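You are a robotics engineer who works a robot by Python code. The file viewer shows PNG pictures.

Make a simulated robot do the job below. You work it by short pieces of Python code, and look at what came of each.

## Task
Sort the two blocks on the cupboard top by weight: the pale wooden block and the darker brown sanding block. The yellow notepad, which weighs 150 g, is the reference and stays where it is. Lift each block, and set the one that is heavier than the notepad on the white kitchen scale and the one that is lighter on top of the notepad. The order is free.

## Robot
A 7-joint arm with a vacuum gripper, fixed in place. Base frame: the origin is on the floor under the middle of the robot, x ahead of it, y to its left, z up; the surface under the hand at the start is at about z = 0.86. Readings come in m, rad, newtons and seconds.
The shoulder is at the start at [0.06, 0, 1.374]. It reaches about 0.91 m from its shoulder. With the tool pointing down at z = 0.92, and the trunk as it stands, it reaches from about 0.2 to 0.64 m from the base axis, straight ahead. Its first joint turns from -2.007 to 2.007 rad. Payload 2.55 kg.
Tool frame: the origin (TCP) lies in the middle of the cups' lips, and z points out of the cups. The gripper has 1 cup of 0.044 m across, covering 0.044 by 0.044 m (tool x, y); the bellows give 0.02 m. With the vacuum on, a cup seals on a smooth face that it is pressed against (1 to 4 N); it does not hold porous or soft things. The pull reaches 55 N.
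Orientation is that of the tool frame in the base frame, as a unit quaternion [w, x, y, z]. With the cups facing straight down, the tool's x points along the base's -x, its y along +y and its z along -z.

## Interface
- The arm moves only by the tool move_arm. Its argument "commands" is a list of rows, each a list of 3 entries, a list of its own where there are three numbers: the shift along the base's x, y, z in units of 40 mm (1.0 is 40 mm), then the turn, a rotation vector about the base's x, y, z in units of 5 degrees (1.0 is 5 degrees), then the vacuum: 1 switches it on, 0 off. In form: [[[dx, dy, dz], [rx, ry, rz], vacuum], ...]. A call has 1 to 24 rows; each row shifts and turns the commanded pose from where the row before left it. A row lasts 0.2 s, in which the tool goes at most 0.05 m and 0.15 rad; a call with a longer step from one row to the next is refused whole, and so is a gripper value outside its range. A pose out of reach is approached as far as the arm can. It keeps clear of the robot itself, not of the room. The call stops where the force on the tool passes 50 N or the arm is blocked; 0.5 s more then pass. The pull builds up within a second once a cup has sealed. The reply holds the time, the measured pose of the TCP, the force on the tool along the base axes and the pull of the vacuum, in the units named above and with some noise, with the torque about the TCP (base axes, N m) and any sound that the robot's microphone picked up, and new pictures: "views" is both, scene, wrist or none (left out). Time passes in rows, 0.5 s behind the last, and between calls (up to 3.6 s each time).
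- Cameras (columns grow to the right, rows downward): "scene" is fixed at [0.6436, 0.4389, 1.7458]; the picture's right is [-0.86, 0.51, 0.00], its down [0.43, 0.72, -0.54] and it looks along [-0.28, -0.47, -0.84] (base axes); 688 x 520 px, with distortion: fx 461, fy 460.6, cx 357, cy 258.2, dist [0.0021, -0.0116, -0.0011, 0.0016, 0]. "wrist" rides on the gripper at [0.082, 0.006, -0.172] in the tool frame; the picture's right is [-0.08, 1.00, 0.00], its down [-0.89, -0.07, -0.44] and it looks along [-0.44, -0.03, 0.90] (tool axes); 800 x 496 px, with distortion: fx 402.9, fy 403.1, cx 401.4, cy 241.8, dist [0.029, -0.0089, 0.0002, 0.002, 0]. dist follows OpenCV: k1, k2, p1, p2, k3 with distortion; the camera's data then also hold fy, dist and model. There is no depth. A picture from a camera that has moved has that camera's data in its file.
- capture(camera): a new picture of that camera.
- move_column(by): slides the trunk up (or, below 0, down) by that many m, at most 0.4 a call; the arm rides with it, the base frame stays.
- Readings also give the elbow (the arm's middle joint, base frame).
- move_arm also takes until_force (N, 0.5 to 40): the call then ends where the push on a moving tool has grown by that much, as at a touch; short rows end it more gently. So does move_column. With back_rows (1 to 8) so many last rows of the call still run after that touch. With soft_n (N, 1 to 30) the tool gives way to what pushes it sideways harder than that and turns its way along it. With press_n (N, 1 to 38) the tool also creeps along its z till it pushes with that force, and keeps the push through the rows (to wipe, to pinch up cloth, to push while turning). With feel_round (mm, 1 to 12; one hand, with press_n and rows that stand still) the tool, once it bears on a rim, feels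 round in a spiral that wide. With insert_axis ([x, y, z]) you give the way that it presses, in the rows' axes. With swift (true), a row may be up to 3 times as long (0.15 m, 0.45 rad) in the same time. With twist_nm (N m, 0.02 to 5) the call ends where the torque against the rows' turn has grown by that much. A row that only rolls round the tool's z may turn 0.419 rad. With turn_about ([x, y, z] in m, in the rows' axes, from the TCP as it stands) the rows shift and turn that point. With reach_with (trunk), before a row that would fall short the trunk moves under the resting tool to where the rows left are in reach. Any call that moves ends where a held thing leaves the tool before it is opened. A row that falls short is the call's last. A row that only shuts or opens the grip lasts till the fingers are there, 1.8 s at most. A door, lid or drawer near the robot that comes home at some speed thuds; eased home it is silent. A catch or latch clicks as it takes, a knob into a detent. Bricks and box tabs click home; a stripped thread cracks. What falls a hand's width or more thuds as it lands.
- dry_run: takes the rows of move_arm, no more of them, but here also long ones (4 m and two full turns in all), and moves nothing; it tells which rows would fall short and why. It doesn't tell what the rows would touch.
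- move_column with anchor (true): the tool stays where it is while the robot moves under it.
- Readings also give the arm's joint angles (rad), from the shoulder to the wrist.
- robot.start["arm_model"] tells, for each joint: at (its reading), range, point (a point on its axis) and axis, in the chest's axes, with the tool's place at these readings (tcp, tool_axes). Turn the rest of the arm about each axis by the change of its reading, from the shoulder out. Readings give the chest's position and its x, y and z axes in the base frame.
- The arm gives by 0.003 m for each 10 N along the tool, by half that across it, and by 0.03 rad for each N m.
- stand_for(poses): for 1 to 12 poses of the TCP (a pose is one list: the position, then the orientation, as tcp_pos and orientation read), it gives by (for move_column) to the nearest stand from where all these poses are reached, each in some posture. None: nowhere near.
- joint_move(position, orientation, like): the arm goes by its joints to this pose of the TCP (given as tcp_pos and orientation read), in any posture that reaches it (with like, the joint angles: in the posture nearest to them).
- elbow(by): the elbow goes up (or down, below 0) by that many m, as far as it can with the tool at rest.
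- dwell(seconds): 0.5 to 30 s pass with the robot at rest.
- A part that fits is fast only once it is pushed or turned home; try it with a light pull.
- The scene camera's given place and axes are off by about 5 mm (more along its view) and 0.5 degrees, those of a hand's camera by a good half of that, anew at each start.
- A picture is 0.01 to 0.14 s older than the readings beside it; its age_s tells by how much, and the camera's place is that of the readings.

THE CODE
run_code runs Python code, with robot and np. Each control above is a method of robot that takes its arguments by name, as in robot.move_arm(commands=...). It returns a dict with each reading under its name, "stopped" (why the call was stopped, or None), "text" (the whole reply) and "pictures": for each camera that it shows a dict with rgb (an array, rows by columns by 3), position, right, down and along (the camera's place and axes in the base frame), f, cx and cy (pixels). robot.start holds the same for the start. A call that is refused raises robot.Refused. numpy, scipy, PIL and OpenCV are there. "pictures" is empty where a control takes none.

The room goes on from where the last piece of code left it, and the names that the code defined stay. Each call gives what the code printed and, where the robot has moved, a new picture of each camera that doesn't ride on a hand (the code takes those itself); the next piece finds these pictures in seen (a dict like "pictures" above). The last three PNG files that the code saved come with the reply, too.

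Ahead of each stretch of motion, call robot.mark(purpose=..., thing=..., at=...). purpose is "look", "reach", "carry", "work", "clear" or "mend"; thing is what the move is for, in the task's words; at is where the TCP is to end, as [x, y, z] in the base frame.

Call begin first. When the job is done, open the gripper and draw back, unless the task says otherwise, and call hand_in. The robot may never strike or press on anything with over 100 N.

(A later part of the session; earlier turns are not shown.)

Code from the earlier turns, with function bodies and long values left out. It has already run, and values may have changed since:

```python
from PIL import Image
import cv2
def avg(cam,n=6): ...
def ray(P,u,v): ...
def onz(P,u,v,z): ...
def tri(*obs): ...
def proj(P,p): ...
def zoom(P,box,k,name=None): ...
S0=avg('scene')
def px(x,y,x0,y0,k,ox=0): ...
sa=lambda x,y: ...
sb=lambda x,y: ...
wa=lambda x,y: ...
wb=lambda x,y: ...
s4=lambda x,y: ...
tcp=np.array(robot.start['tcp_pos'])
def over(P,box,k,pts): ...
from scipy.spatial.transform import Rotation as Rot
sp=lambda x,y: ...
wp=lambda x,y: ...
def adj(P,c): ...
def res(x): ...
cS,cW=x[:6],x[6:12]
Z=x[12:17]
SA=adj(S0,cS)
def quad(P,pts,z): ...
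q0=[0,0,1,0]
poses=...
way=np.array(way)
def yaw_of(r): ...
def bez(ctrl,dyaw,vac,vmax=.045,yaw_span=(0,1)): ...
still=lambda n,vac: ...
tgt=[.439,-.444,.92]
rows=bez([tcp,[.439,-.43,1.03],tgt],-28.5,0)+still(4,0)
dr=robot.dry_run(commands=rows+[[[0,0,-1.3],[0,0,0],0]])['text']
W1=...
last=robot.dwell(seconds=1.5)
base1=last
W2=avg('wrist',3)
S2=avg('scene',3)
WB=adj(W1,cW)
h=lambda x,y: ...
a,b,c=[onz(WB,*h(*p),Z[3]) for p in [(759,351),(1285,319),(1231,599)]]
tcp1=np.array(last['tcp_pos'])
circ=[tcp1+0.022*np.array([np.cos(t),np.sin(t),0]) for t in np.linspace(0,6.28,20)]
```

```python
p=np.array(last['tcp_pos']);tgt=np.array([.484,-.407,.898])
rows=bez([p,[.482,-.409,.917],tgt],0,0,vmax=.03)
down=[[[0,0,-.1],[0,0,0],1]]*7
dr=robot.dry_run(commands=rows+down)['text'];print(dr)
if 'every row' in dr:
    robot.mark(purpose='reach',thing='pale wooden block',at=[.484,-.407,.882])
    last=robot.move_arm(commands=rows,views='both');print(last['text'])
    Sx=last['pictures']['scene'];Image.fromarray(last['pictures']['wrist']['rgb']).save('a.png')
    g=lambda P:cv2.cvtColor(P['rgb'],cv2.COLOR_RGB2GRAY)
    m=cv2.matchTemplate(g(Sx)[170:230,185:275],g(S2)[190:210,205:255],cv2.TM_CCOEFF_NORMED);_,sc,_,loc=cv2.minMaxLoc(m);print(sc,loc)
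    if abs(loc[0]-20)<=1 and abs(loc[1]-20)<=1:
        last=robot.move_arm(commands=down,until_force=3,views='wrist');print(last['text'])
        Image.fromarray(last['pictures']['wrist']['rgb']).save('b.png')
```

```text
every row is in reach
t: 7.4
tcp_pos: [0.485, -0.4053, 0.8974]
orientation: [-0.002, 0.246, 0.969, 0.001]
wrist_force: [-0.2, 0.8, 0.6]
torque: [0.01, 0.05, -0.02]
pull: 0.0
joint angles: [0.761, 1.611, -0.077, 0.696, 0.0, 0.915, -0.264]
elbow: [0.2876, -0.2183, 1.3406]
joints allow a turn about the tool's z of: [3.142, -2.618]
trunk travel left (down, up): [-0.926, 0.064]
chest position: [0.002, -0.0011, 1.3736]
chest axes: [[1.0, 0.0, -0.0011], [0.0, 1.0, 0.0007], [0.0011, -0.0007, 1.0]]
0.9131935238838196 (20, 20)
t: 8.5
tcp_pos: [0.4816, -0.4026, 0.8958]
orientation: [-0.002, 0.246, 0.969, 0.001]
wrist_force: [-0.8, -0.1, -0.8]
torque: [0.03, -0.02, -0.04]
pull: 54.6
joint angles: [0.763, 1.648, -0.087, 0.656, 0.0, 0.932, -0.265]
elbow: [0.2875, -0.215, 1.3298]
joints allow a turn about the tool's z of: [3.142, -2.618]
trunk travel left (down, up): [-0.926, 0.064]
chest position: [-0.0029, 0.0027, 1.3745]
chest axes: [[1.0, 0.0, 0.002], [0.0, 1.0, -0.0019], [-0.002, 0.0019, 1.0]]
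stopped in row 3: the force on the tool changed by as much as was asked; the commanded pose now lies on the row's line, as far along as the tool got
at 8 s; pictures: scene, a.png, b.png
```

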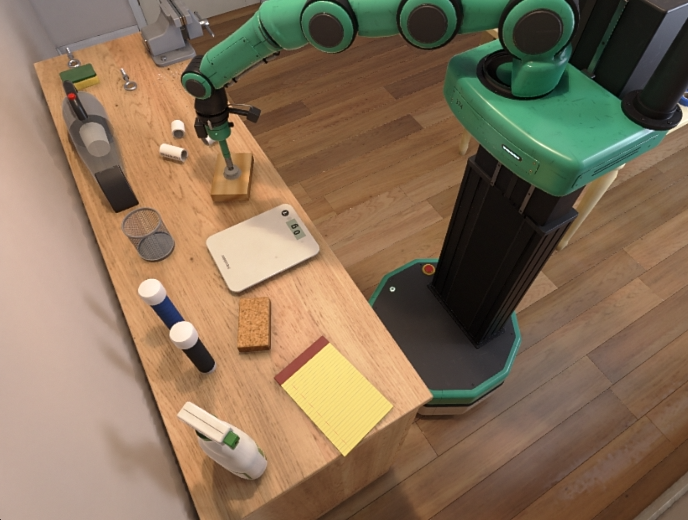

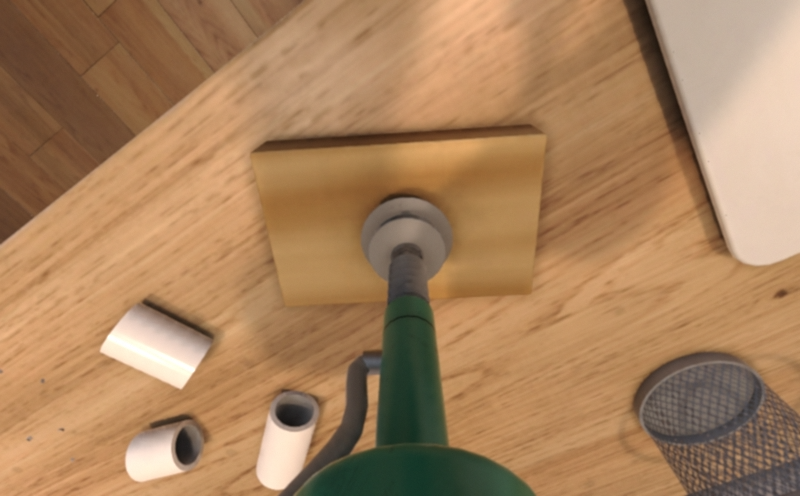

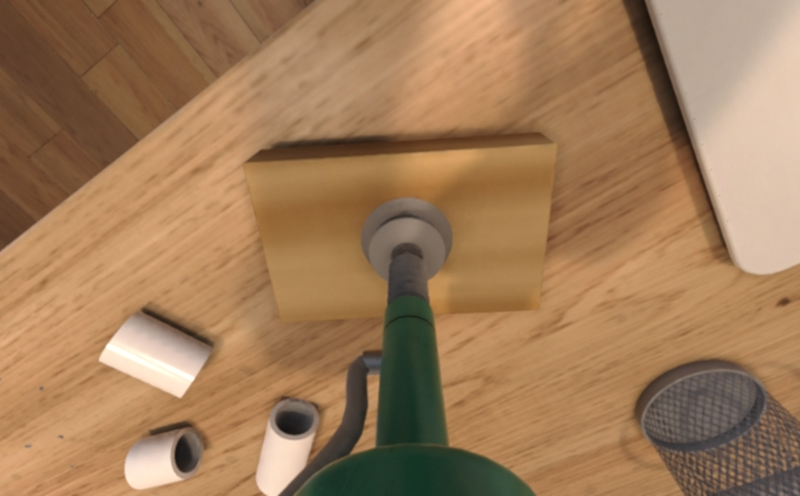

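```python
p=np.array(last['tcp_pos']);tgt=p+[0,0,.06]
robot.mark(purpose='carry',thing='pale wooden block',at=[float(v) for v in tgt])
last=robot.move_arm(commands=bez([p,tgt],0,1,vmax=.025));print(last['text'])
last=robot.dwell(seconds=3);print(last['text']);wood_w=last
print('grams',(base1['mean force'][2]-last['mean force'][2])/9.81*1000)
W3=avg('wrist',3);S3=avg('scene',3);Image.fromarray(W3['rgb']).resize((1600,992),Image.BICUBIC).save('a.png')
```

```text
t: 10.4
tcp_pos: [0.4836, -0.4047, 0.953]
orientation: [-0.002, 0.246, 0.969, 0.001]
wrist_force: [-1.3, -0.1, -1.1]
torque: [0.0, 0.02, 0.03]
pull: 54.3
joint angles: [0.763, 1.454, -0.056, 0.812, 0.0, 0.937, -0.265]
elbow: [0.2887, -0.2182, 1.3849]
joints allow a turn about the tool's z of: [3.142, -2.618]
trunk travel left (down, up): [-0.926, 0.064]
chest position: [-0.003, 0.0029, 1.3745]
chest axes: [[1.0, 0.0, 0.0021], [0.0, 1.0, -0.0021], [-0.0021, 0.0021, 1.0]]
t: 13.4
tcp_pos: [0.4835, -0.4045, 0.9531]
orientation: [-0.002, 0.246, 0.969, 0.001]
wrist_force: [0.4, 0.1, -2.4]
mean force: [0.01, 0.0, -1.53]
torque: [0.01, -0.04, 0.01]
pull: 55.0
joint angles: [0.763, 1.454, -0.056, 0.813, 0.0, 0.937, -0.265]
elbow: [0.2865, -0.2192, 1.3832]
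trunk travel left (down, up): [-0.926, 0.064]
chest position: [-0.0031, 0.003, 1.3745]
chest axes: [[1.0, 0.0, 0.0022], [0.0, 1.0, -0.0022], [-0.0022, 0.0022, 1.0]]
grams 136.59531090723752
at 13 s; pictures: scene, a.png
```

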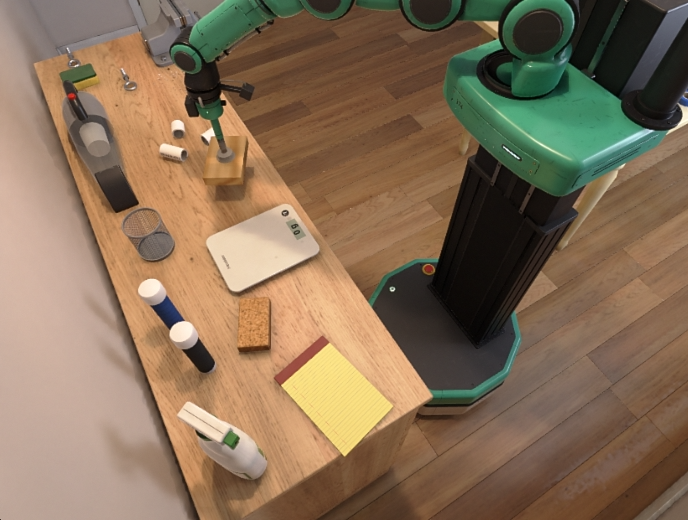

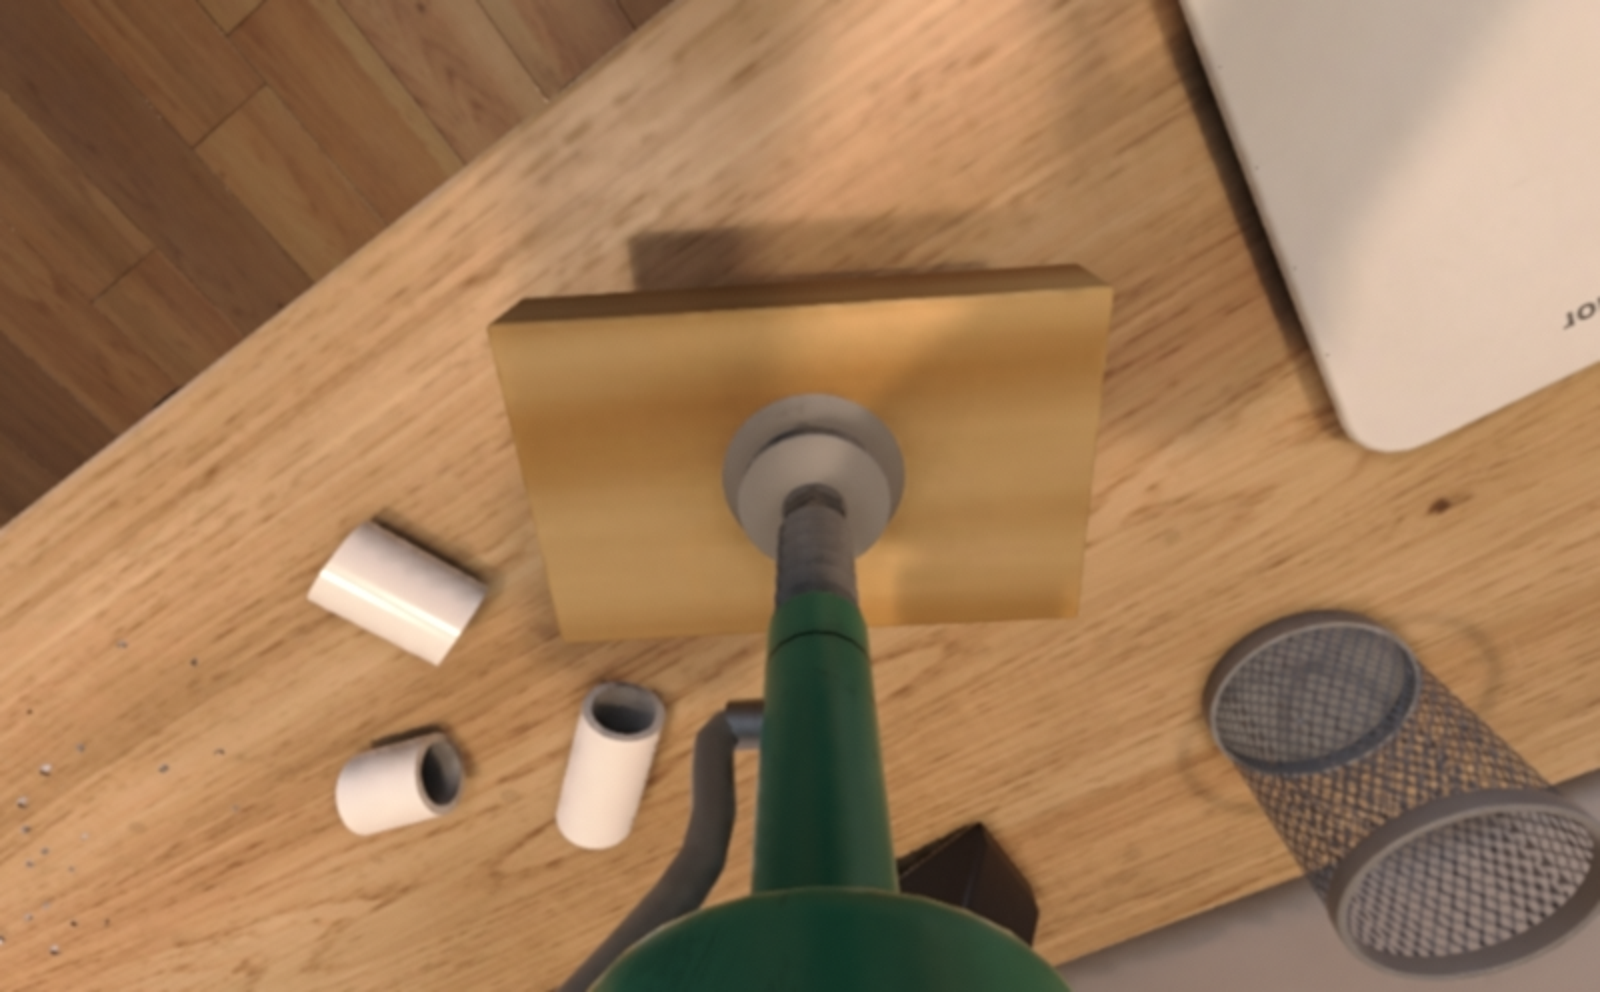

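```python
ms=[]
for i in range(3):
    last=robot.dwell(seconds=3);ms.append(last['mean force'])
print(ms,np.mean(ms,0))
p=np.array(last['tcp_pos']);WB=adj(W3,cW)
for dz in (0,.002,.004):
    q=quad(WB,[h(488,326),h(1113,287),h(1078,616),h(561,641)],p[2]+dz);print('off',q.mean(0)-p)
```

```text
[[-0.04, 0.03, -1.73], [-0.19, -0.09, -1.38], [0.13, -0.15, -1.42]] [-0.0333 -0.07   -1.51  ]
[[ 0.4158 -0.4449  0.9531]
 [ 0.4821 -0.3274  0.9531]
 [ 0.5561 -0.369   0.9531]
 [ 0.4894 -0.4871  0.9531]] 
 c [ 0.4858 -0.4071  0.9531] len [0.1349 0.0849 0.1356 0.0848] ang [  60.588   -29.3612 -119.4513  150.1534]
off [ 0.0023 -0.0026  0.    ]
[[ 0.4158 -0.4439  0.9551]
 [ 0.4813 -0.3278  0.9551]
 [ 0.5544 -0.3689  0.9551]
 [ 0.4885 -0.4857  0.9551]] 
 c [ 0.485  -0.4066  0.9551] len [0.1333 0.084  0.134  0.0839] ang [  60.588   -29.3612 -119.4513  150.1534]
off [ 0.0015 -0.0021  0.002 ]
[[ 0.4158 -0.443   0.9571]
 [ 0.4805 -0.3282  0.9571]
 [ 0.5528 -0.3689  0.9571]
 [ 0.4877 -0.4842  0.9571]] 
 c [ 0.4842 -0.4061  0.9571] len [0.1318 0.083  0.1325 0.0829] ang [  60.588   -29.3612 -119.4513  150.1534]
off [ 0.0007 -0.0016  0.004 ]
at 22 s; pictures: scene
```

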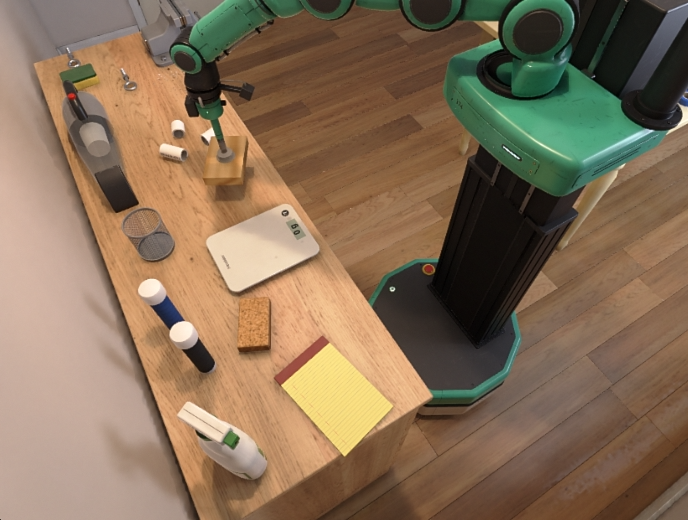

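```python
p=np.array(last['tcp_pos']);tgt=np.array([.518,-.178,.92])
rows=bez([p,[.50,-.29,.965],[.518,-.18,.965],tgt],30,1,vmax=.04)
dr=robot.dry_run(commands=rows)['text'];print(len(rows),dr)
if 'every row' in dr:
    robot.mark(purpose='carry',thing='pale wooden block',at=[.518,-.178,.903])
    last=robot.move_arm(commands=rows,views='wrist');print(last['text'])
    Image.fromarray(last['pictures']['wrist']['rgb']).save('a.png')
```

```text
9 every row is in reach
t: 24.7
tcp_pos: [0.5202, -0.1792, 0.9205]
orientation: [0.0, -0.011, 1.0, 0.0]
wrist_force: [0.5, -0.4, -1.0]
torque: [-0.02, -0.01, 0.0]
pull: 55.0
joint angles: [0.374, 1.138, 0.18, 1.281, 0.002, 0.543, -0.396]
elbow: [0.3438, -0.108, 1.4444]
joints allow a turn about the tool's z of: [3.316, -2.618]
trunk travel left (down, up): [-0.926, 0.064]
chest position: [-0.0029, 0.002, 1.3732]
chest axes: [[1.0, 0.0, 0.0022], [0.0, 1.0, -0.0014], [-0.0022, 0.0014, 1.0]]
at 25 s; pictures: scene, a.png
```

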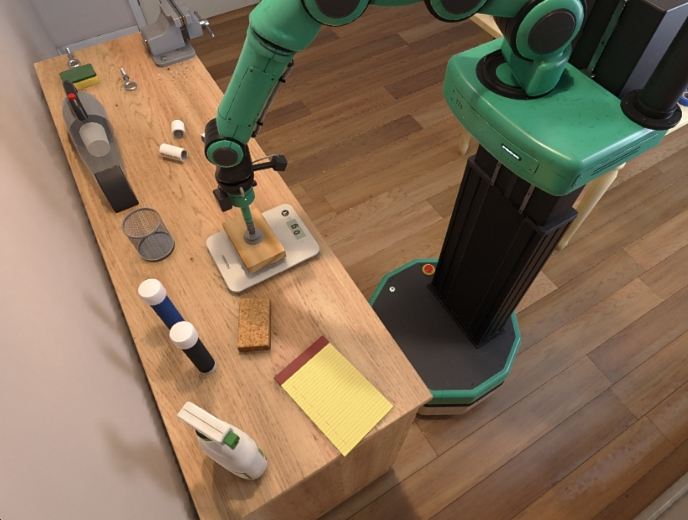

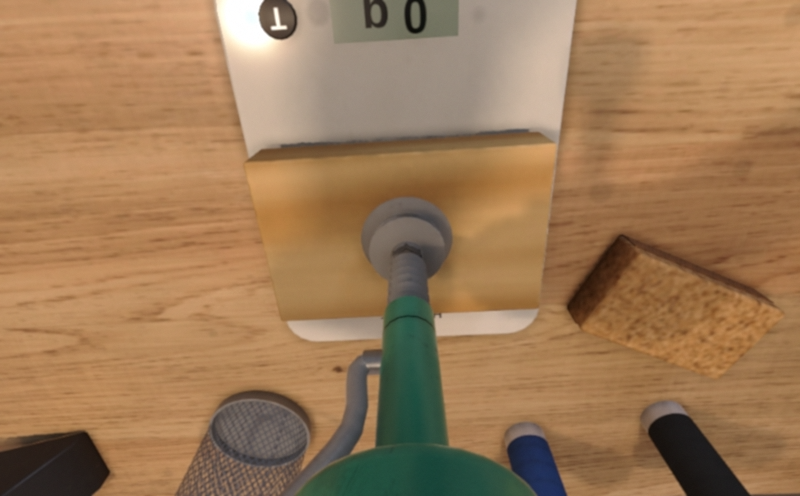

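```python
W4=avg('wrist',3)
last=robot.move_arm(commands=[[[0,0,-.1],[0,0,0],1]]*2+[[[0,0,-.05],[0,0,0],1]]*10,until_force=3,views='wrist');print(last['text'])
Image.fromarray(last['pictures']['wrist']['rgb']).save('a.png')
zoom(W4,(550,220,800,390),6,'b.png')
```

```text
t: 26.6
tcp_pos: [0.5187, -0.1785, 0.9044]
orientation: [0.0, -0.011, 1.0, 0.0]
wrist_force: [-0.7, 0.2, -1.8]
torque: [-0.02, 0.01, 0.01]
pull: 54.6
joint angles: [0.374, 1.176, 0.185, 1.255, 0.0, 0.527, -0.396]
elbow: [0.3443, -0.1113, 1.4321]
joints allow a turn about the tool's z of: [3.316, -2.618]
trunk travel left (down, up): [-0.926, 0.064]
chest position: [-0.0028, 0.0022, 1.3732]
chest axes: [[1.0, 0.0, 0.0022], [0.0, 1.0, -0.0015], [-0.0022, 0.0015, 1.0]]
stopped in row 7: the force on the tool changed by as much as was asked; the commanded pose now lies on the row's line, as far along as the tool got
at 27 s; pictures: scene, a.png, b.png
```

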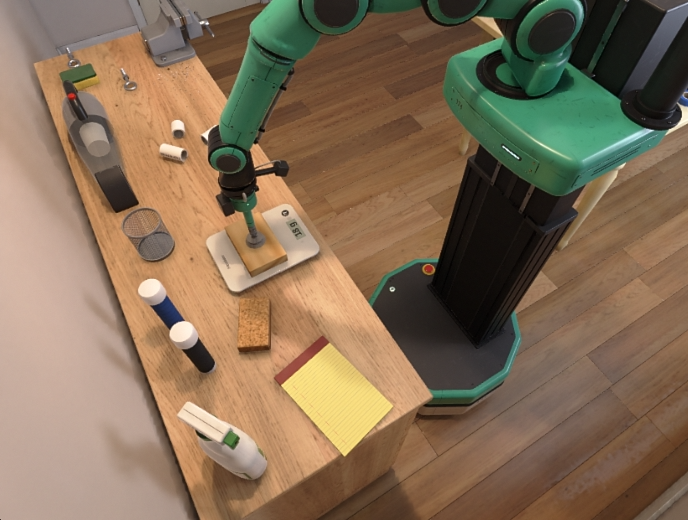

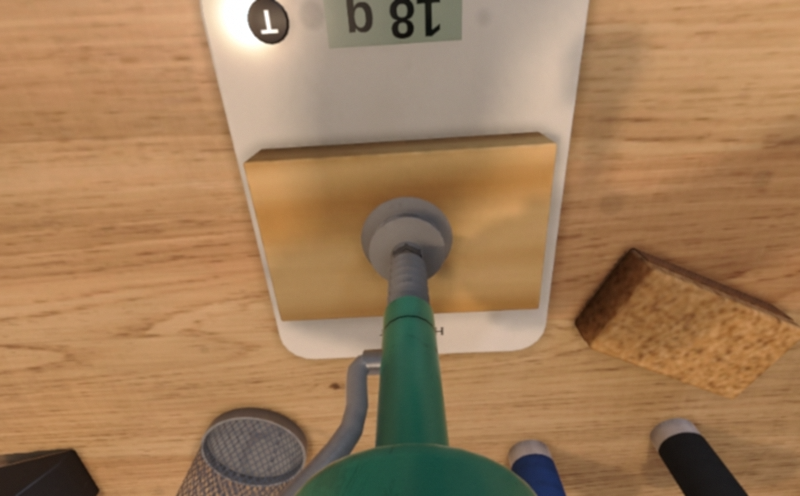

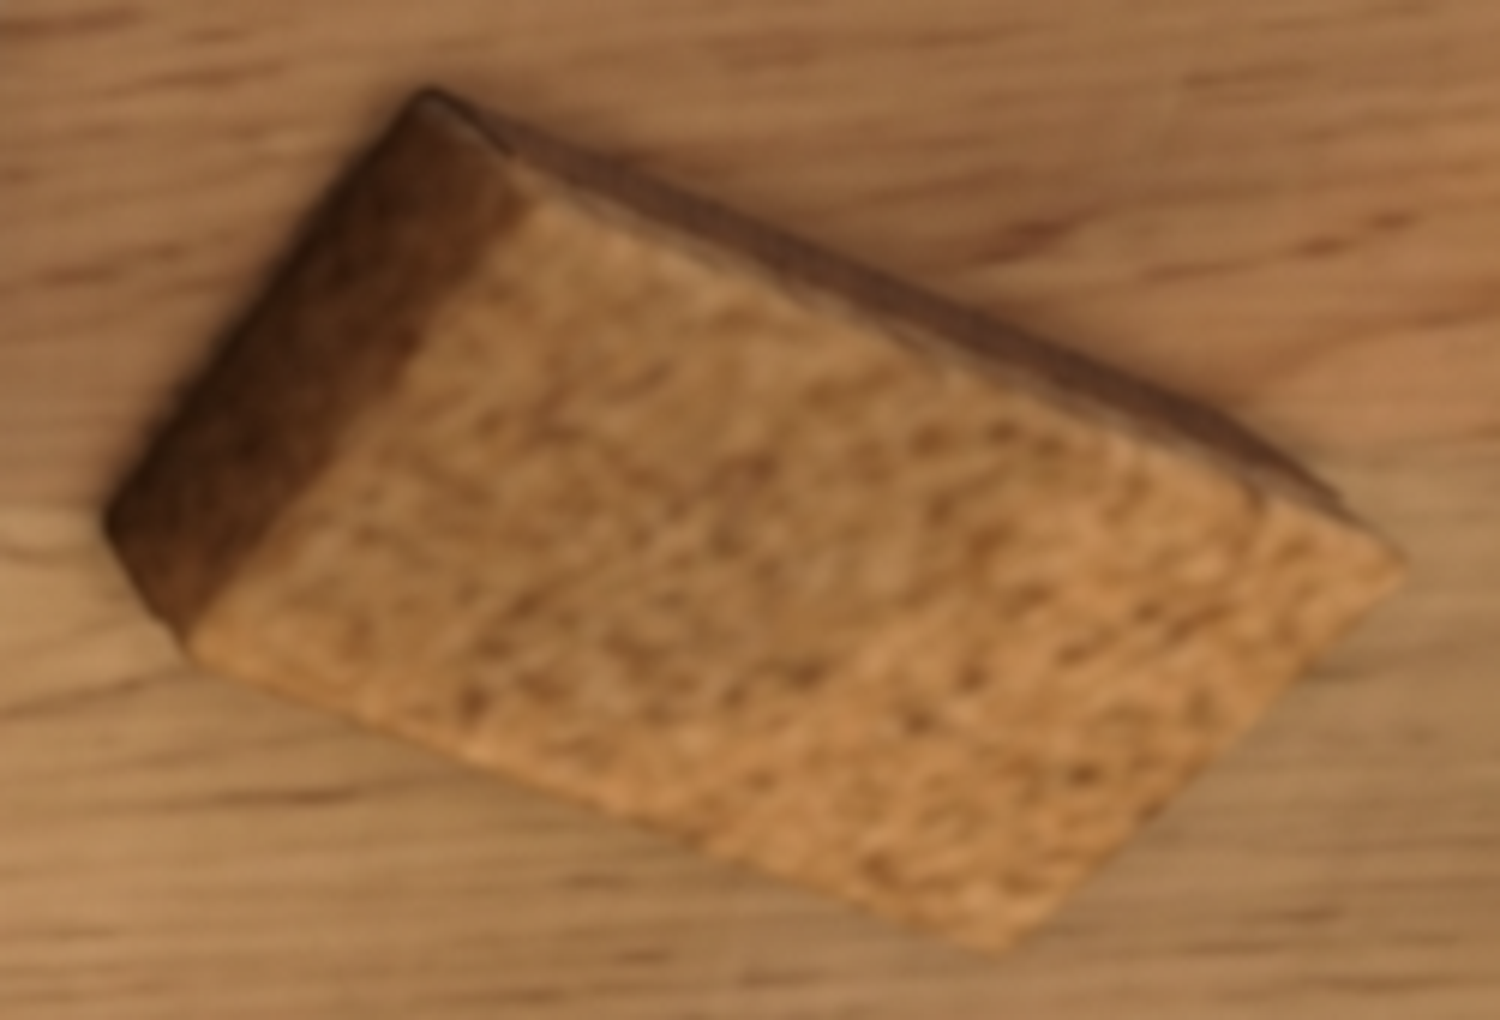

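```python
robot.mark(purpose='clear',thing='pale wooden block',at=[.519,-.178,.94])
last=robot.move_arm(commands=still(3,0)+[[[0,0,.2],[0,0,0],0],[[0,0,.4],[0,0,0],0],[[0,0,.3],[0,0,0],0]]);print(last['text'])
last=robot.dwell(seconds=3);base2=last;print(last['mean force'])
W5=avg('wrist',3);S5=avg('scene',3);Image.fromarray(W5['rgb']).rotate(180).save('a.png')
zoom(S5,(195,190,335,310),8).rotate(-120,expand=True).save('b.png')
wc=lambda x,y:px(x,y,550,220,6);WB=adj(W4,cW)
pts=[wc(540,195),wc(190,652),wc(1003,958),wc(1410,565)]
q=quad(WB,pts,Z[4])
for a,b in zip([sb(1187,122),sb(902,135),sb(877,622),sb(1180,600)],pts):print(*tri((SA,*a),(WB,*b)))
```

```text
t: 28.5
tcp_pos: [0.5225, -0.1807, 0.9387]
orientation: [0.0, -0.011, 1.0, -0.001]
wrist_force: [0.5, -0.2, -1.3]
torque: [0.02, 0.02, 0.01]
pull: 0.0
joint angles: [0.374, 1.07, 0.188, 1.33, 0.0, 0.552, -0.396]
elbow: [0.3362, -0.1101, 1.4649]
joints allow a turn about the tool's z of: [3.316, -2.618]
trunk travel left (down, up): [-0.926, 0.064]
chest position: [0.001, 0.001, 1.3747]
chest axes: [[1.0, 0.0, -0.0013], [0.0, 1.0, -0.0003], [0.0013, 0.0003, 1.0]]
[0.11, 0.04, 0.11]
[[ 0.5543 -0.0463  0.886 ]
 [ 0.6078 -0.0717  0.886 ]
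 [ 0.6555  0.0241  0.886 ]
 [ 0.6025  0.0495  0.886 ]] 
 c [ 0.605  -0.0111  0.886 ] len [0.0593 0.107  0.0588 0.1072] ang [ -25.4182   63.5577  154.386  -116.7151]
[ 0.5539 -0.0456  0.8854] [0.0007646098415399507, 0.0007646098415398941]
[ 0.6061 -0.0722  0.8874] [0.0005294660281580459, 0.0005294660281580933]
[0.654  0.024  0.8863] [0.0010585621380041113, 0.0010585621380040054]
[0.6014 0.0502 0.8857] [0.0013585384831907791, 0.0013585384831905764]
at 32 s; pictures: scene, a.png, b.png
```

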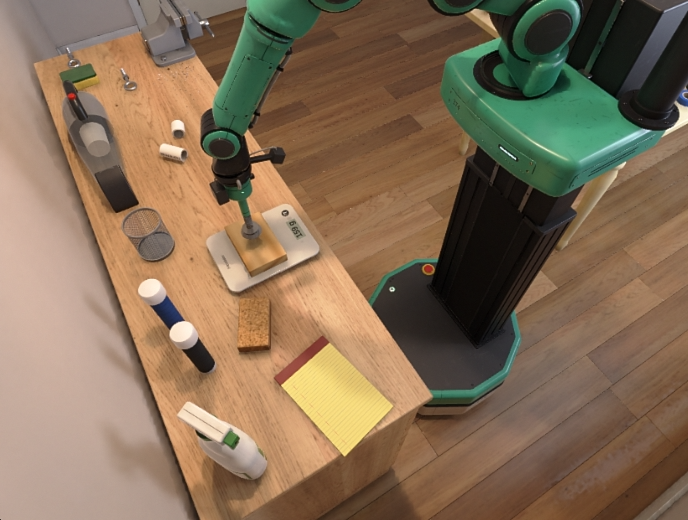

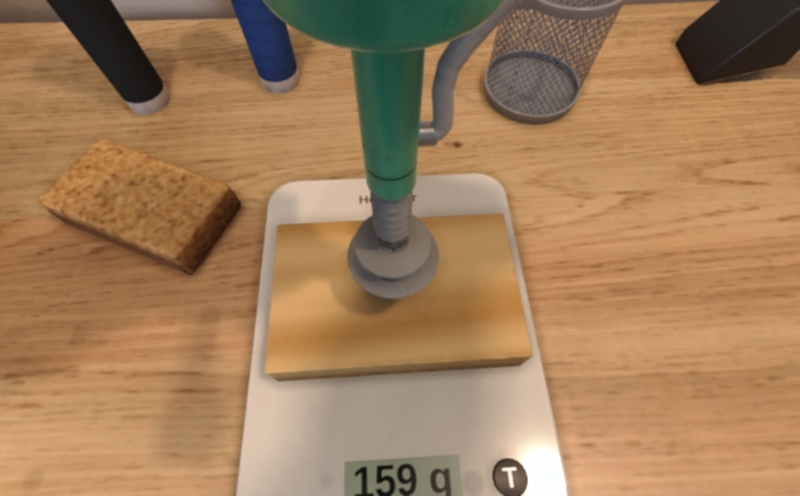

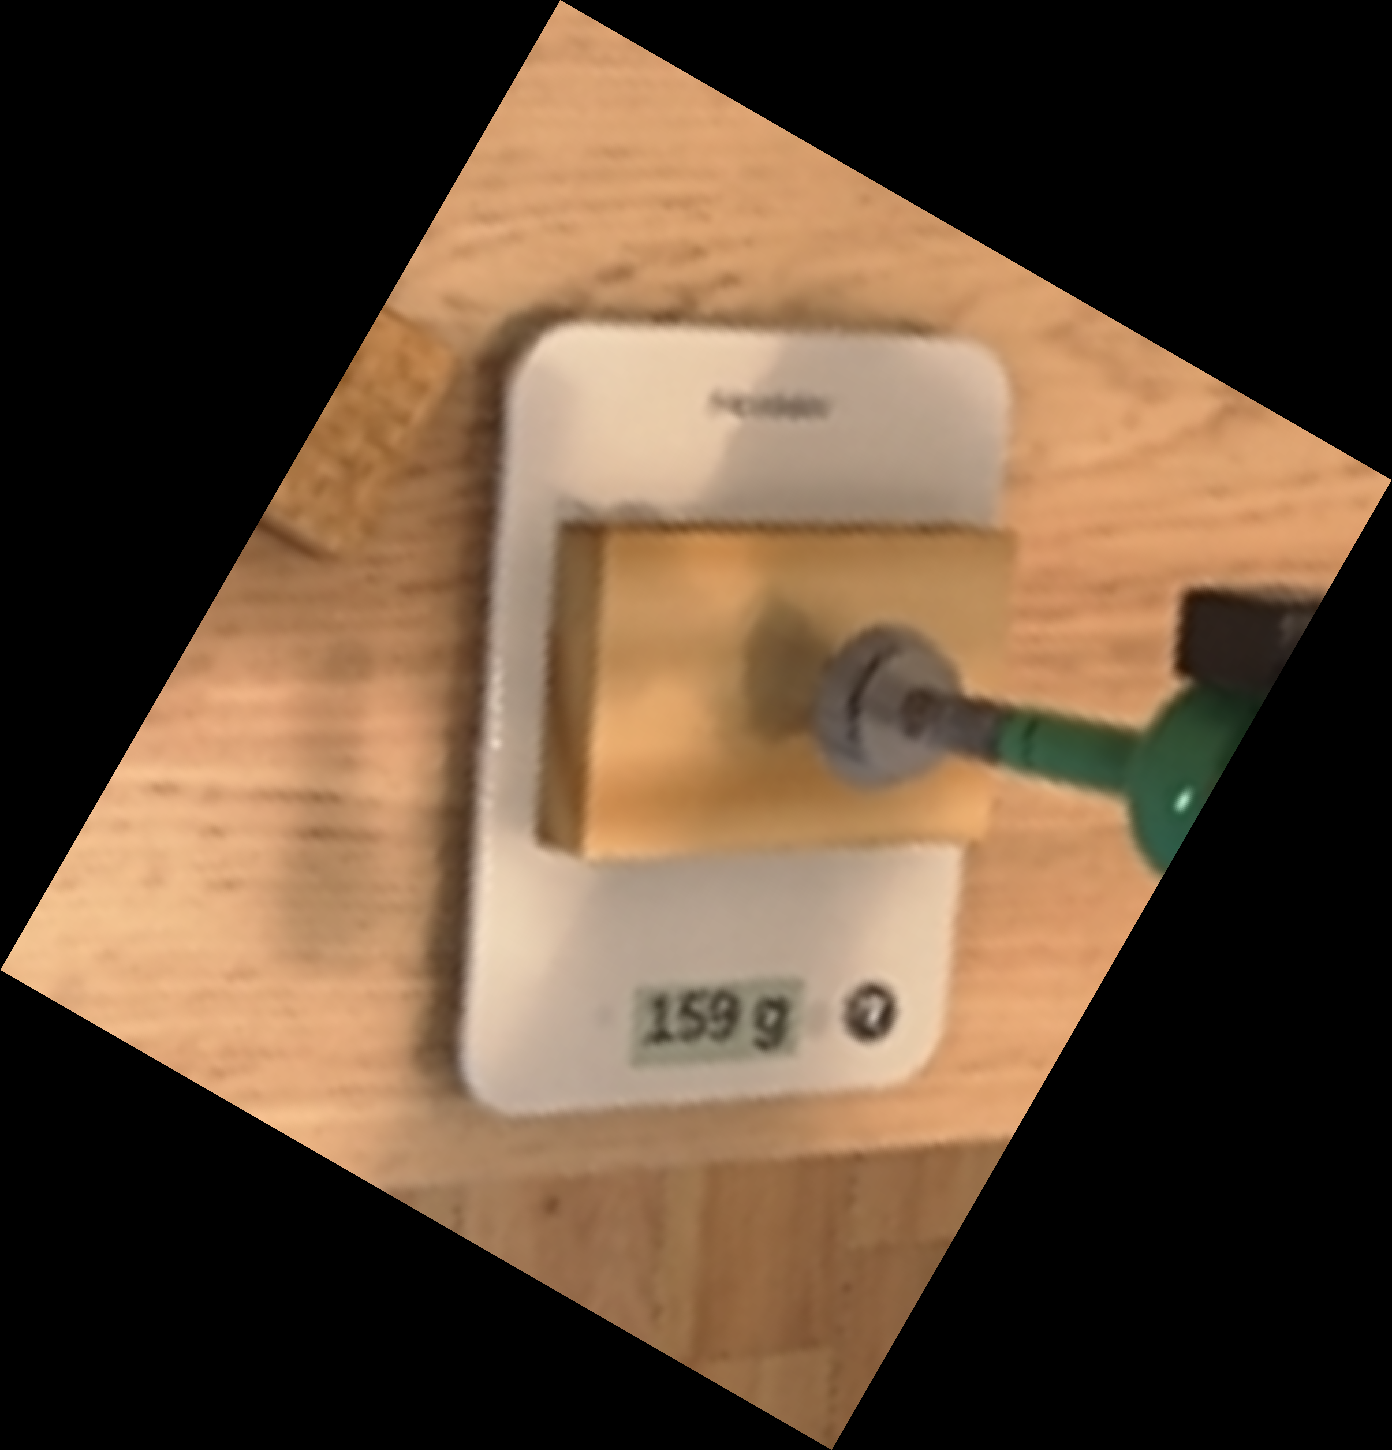

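```python
p5=np.array(last['tcp_pos'])
def rings(t,r,hs):return [t+[r*np.cos(a),r*np.sin(a),hh] for hh in hs for a in np.linspace(0,6.28,50)]
im=Image.new('RGB',(1440,1080));im.paste(over(SA,(300,100,390,235),8,rings(tcp,.07,[.11,.16])),(0,0));im.paste(over(adj(S5,cS),(190,115,280,250),8,rings(p5,.07,[.11,.16])),(720,0));im.save('a.png')
WB=adj(W4,cW);print(onz(WB,663,416,.859),onz(WB,525,436,.859))
```

```text
[0.7225 0.019  0.859 ] [ 0.7419 -0.0897  0.859 ]
at 32 s; pictures: a.png
```

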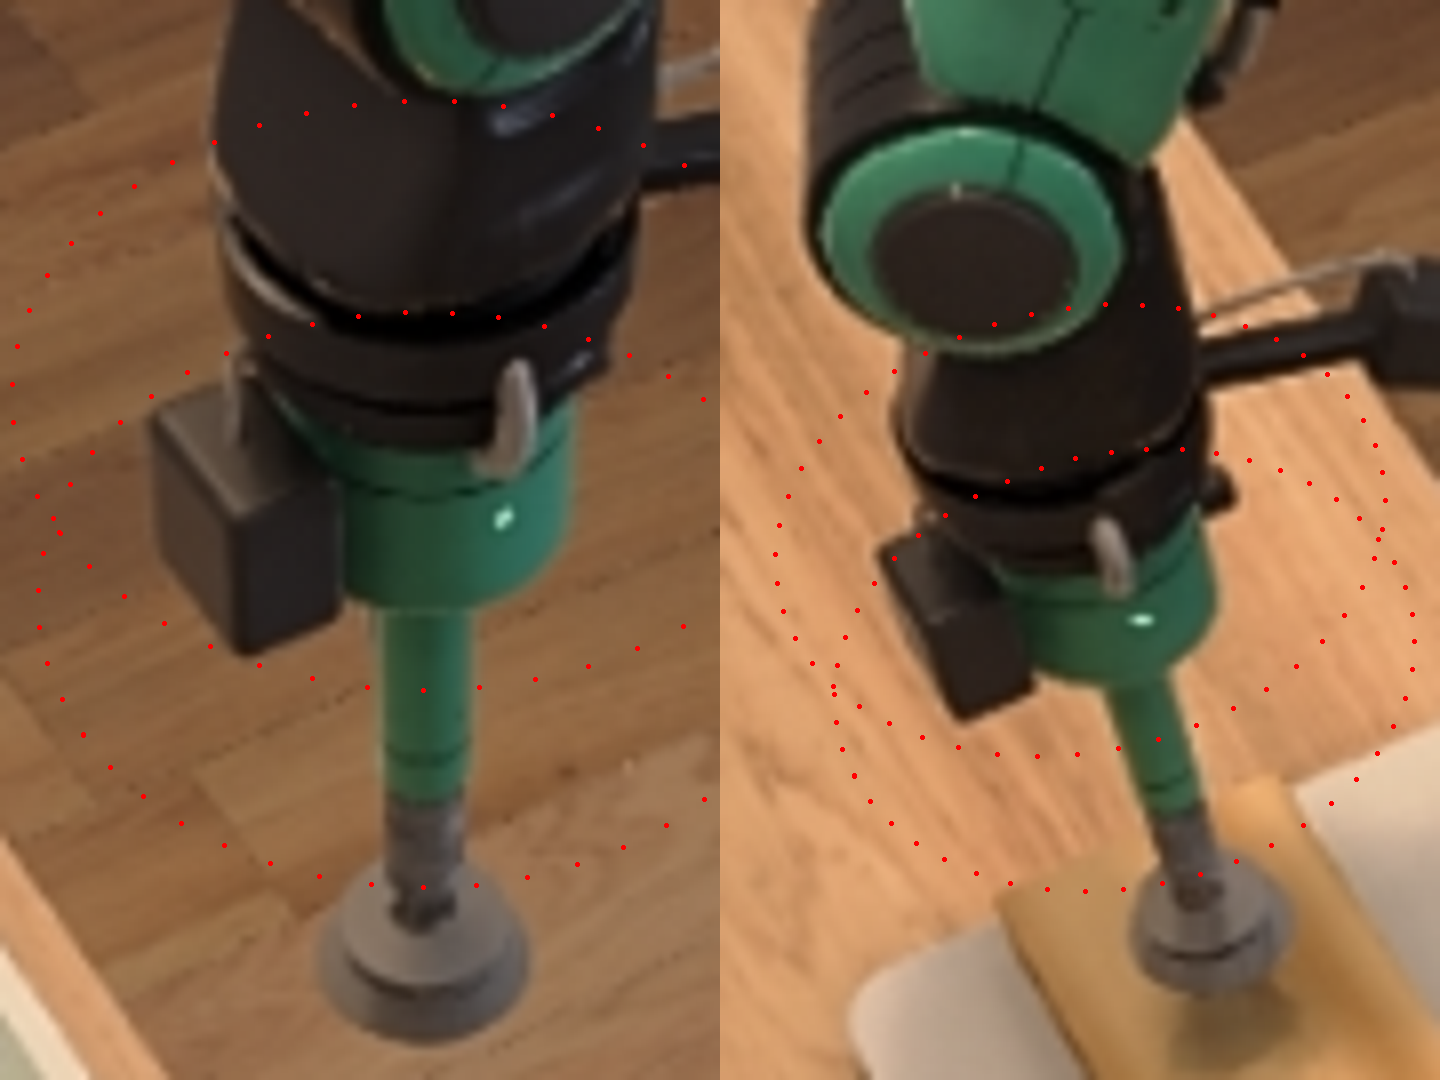

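```python
p=np.array(last['tcp_pos']);tgt=np.array([.604,-.011,.902])
rows=bez([p,[.55,-.12,.955],[.602,-.015,.95],tgt],0,0,vmax=.04)
dr=robot.dry_run(commands=rows+down)['text'];print(len(rows),dr)
if 'every row' in dr:
    robot.mark(purpose='reach',thing='darker brown sanding block',at=[.604,-.011,.885])
    last=robot.move_arm(commands=rows,views='wrist');print(last['text'])
    W6=avg('wrist',3);Image.fromarray(W6['rgb']).resize((1600,992),Image.BICUBIC).save('a.png')
```

```text
8 every row is in reach
t: 34.4
tcp_pos: [0.5999, -0.0097, 0.9055]
orientation: [0.0, -0.011, 1.0, -0.001]
wrist_force: [0.6, 0.1, -0.5]
torque: [-0.01, -0.03, -0.01]
pull: 0.0
joint angles: [0.021, 1.306, 0.117, 1.037, -0.002, 0.681, -0.042]
elbow: [0.3696, -0.0073, 1.4022]
joints allow a turn about the tool's z of: [2.967, -2.967]
trunk travel left (down, up): [-0.926, 0.064]
chest position: [0.0023, 0.0012, 1.3731]
chest axes: [[1.0, 0.0, -0.0016], [0.0, 1.0, -0.001], [0.0016, 0.001, 1.0]]
at 34 s; pictures: scene, a.png
```

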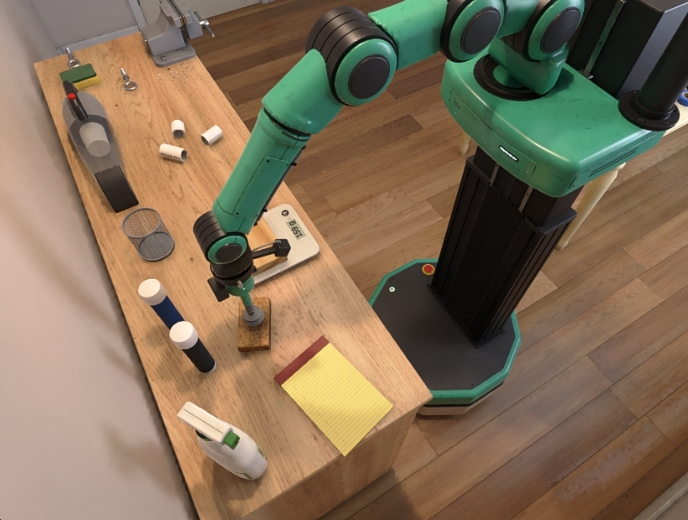

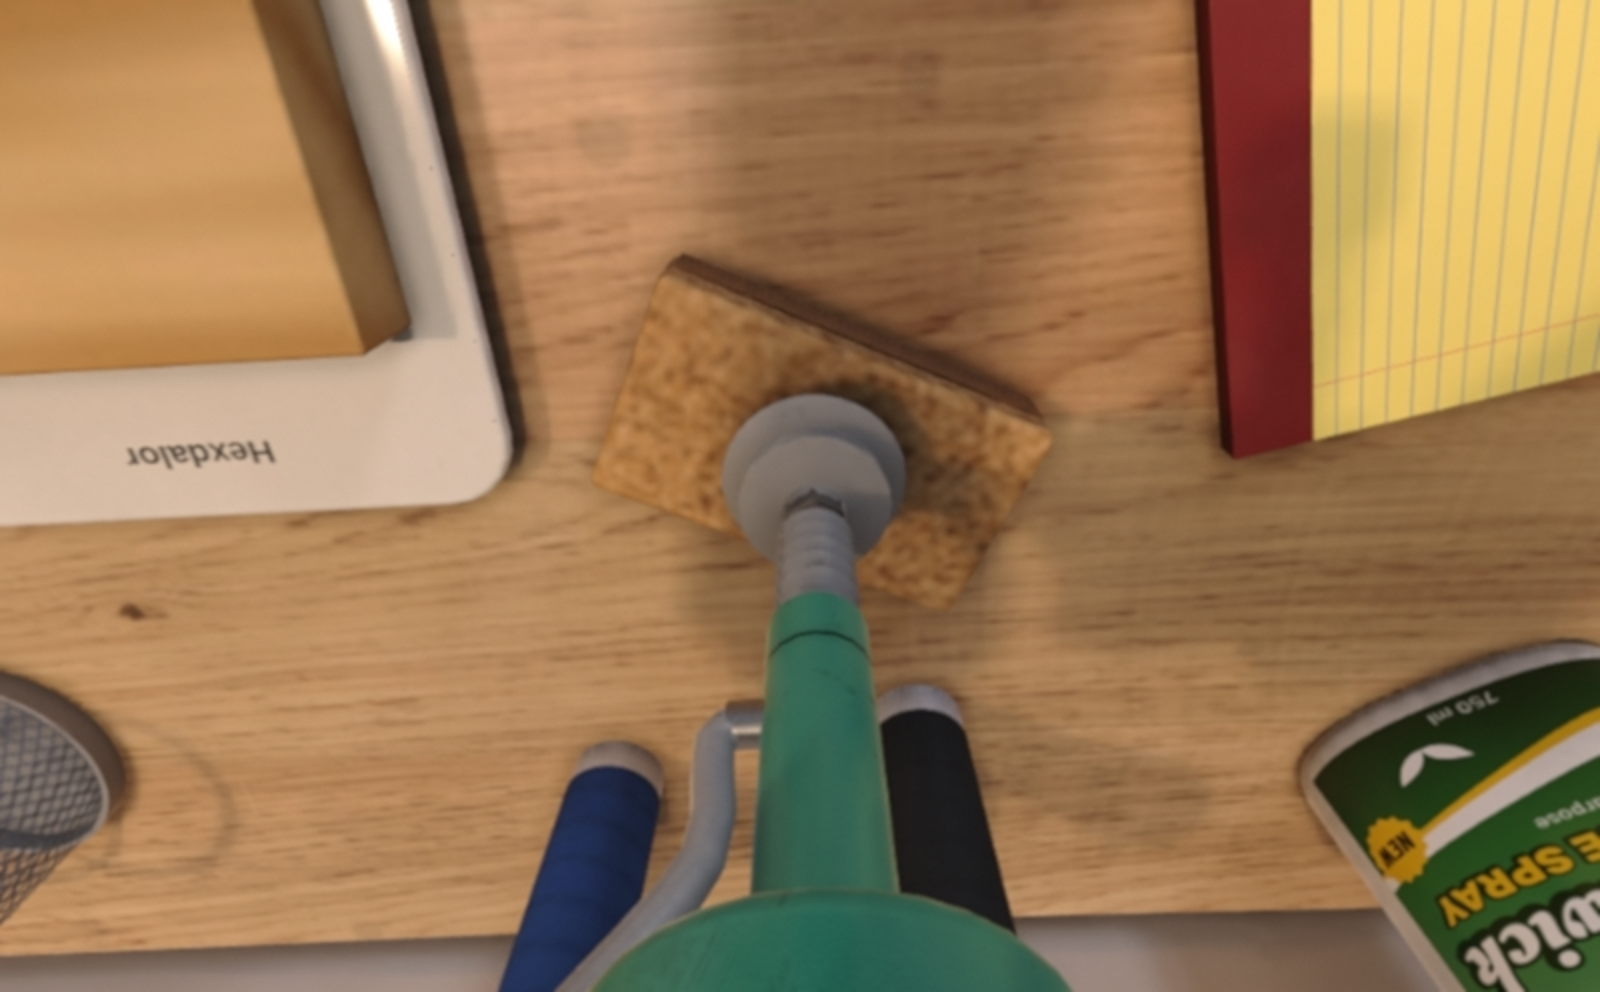

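```python
WB=adj(W6,cW);q=quad(WB,[h(663,276),h(593,482),h(943,613),h(1054,436)],.886)
p=np.array(last['tcp_pos']);d=(q.mean(0)-p)[:2];print(d)
assert np.linalg.norm(d)<.01
rows=[[[float(d[0]/.08),float(d[1]/.08),-.1],[0,0,0],0]]*2+[[[0,0,-.1],[0,0,0],0]]+[[[0,0,-.075],[0,0,0],1]]*6
last=robot.move_arm(commands=rows,until_force=3,views='wrist');print(last['text'])
W7=avg('wrist',3);Image.fromarray(W7['rgb']).resize((1600,992),Image.BICUBIC).save('a.png')
```

```text
[[ 0.5554 -0.0433  0.886 ]
 [ 0.6082 -0.0691  0.886 ]
 [ 0.6554  0.0245  0.886 ]
 [ 0.6016  0.0518  0.886 ]] 
 c [ 0.6052 -0.009   0.886 ] len [0.0587 0.1049 0.0603 0.1057] ang [ -26.0729   63.2167  153.1125 -115.8871]
[0.0053 0.0007]
t: 36.3
tcp_pos: [0.6047, -0.0082, 0.8902]
orientation: [0.0, -0.011, 1.0, -0.001]
wrist_force: [-0.3, -1.6, 3.1]
torque: [0.05, 0.0, 0.04]
pull: 55.3
joint angles: [0.017, 1.408, 0.087, 0.929, 0.0, 0.719, -0.04]
elbow: [0.3757, -0.0069, 1.3779]
joints allow a turn about the tool's z of: [2.967, -2.967]
trunk travel left (down, up): [-0.926, 0.064]
chest position: [-0.0042, 0.0022, 1.3747]
chest axes: [[1.0, -0.0001, 0.003], [0.0001, 1.0, -0.001], [-0.003, 0.001, 1.0]]
stopped in row 7: the force on the tool changed by as much as was asked; the commanded pose now lies on the row's line, as far along as the tool got
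at 36 s; pictures: scene, a.png
```

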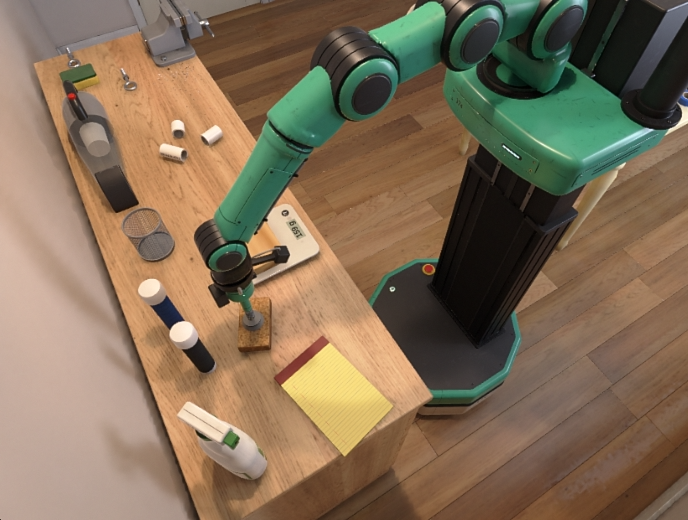

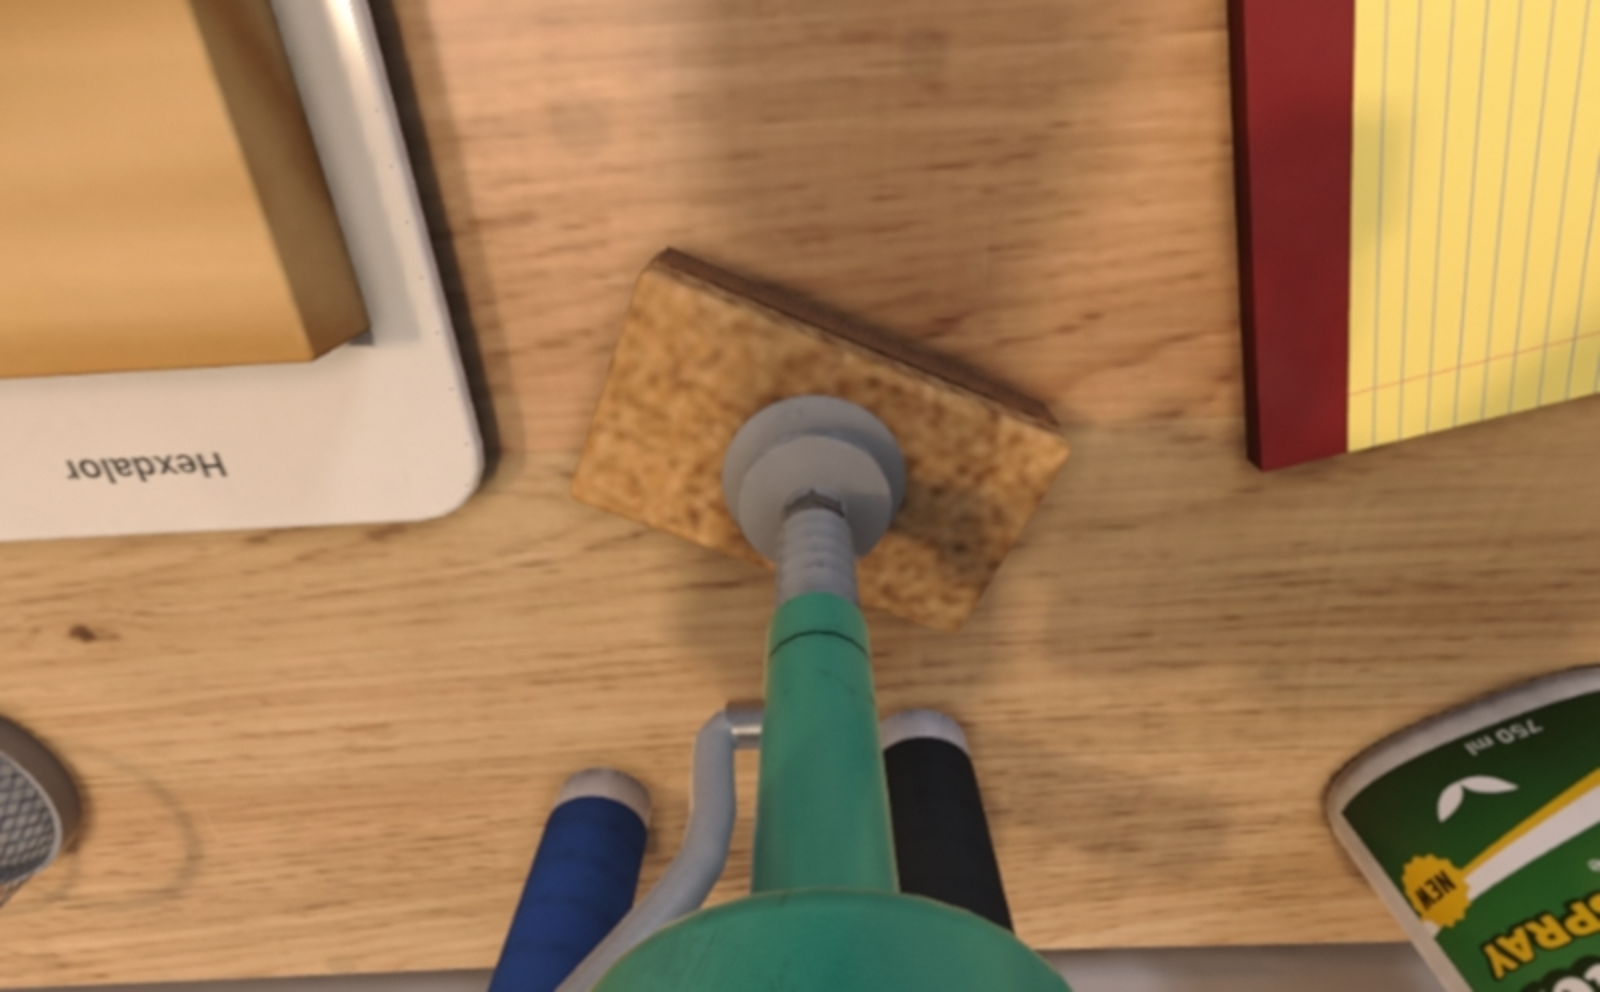

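```python
p=np.array(last['tcp_pos']);tgt=p+[-.003,.003,.05]
robot.mark(purpose='carry',thing='darker brown sanding block',at=[float(v) for v in tgt])
last=robot.move_arm(commands=bez([p,p+[0,0,.03],tgt],0,1,vmax=.025));print(last['stopped'])
last=robot.dwell(seconds=3);print(last['text'])
print('grams',(0.03-last['mean force'][2])/9.81*1000)
W8=avg('wrist',3);Image.fromarray(W8['rgb']).save('a.png')
```

```text
None
t: 41.2
tcp_pos: [0.6056, -0.007, 0.9355]
orientation: [-0.001, -0.011, 1.0, -0.002]
wrist_force: [0.0, -0.2, -0.5]
mean force: [0.02, 0.05, -0.35]
torque: [0.04, 0.0, 0.01]
pull: 55.0
joint angles: [0.012, 1.257, 0.11, 1.047, -0.002, 0.731, -0.033]
elbow: [0.372, -0.0052, 1.4197]
trunk travel left (down, up): [-0.926, 0.064]
chest position: [-0.004, 0.0012, 1.3742]
chest axes: [[1.0, 0.0, 0.0026], [0.0, 1.0, -0.0011], [-0.0026, 0.0011, 1.0]]
grams 38.73598369011213
at 41 s; pictures: scene, a.png
```

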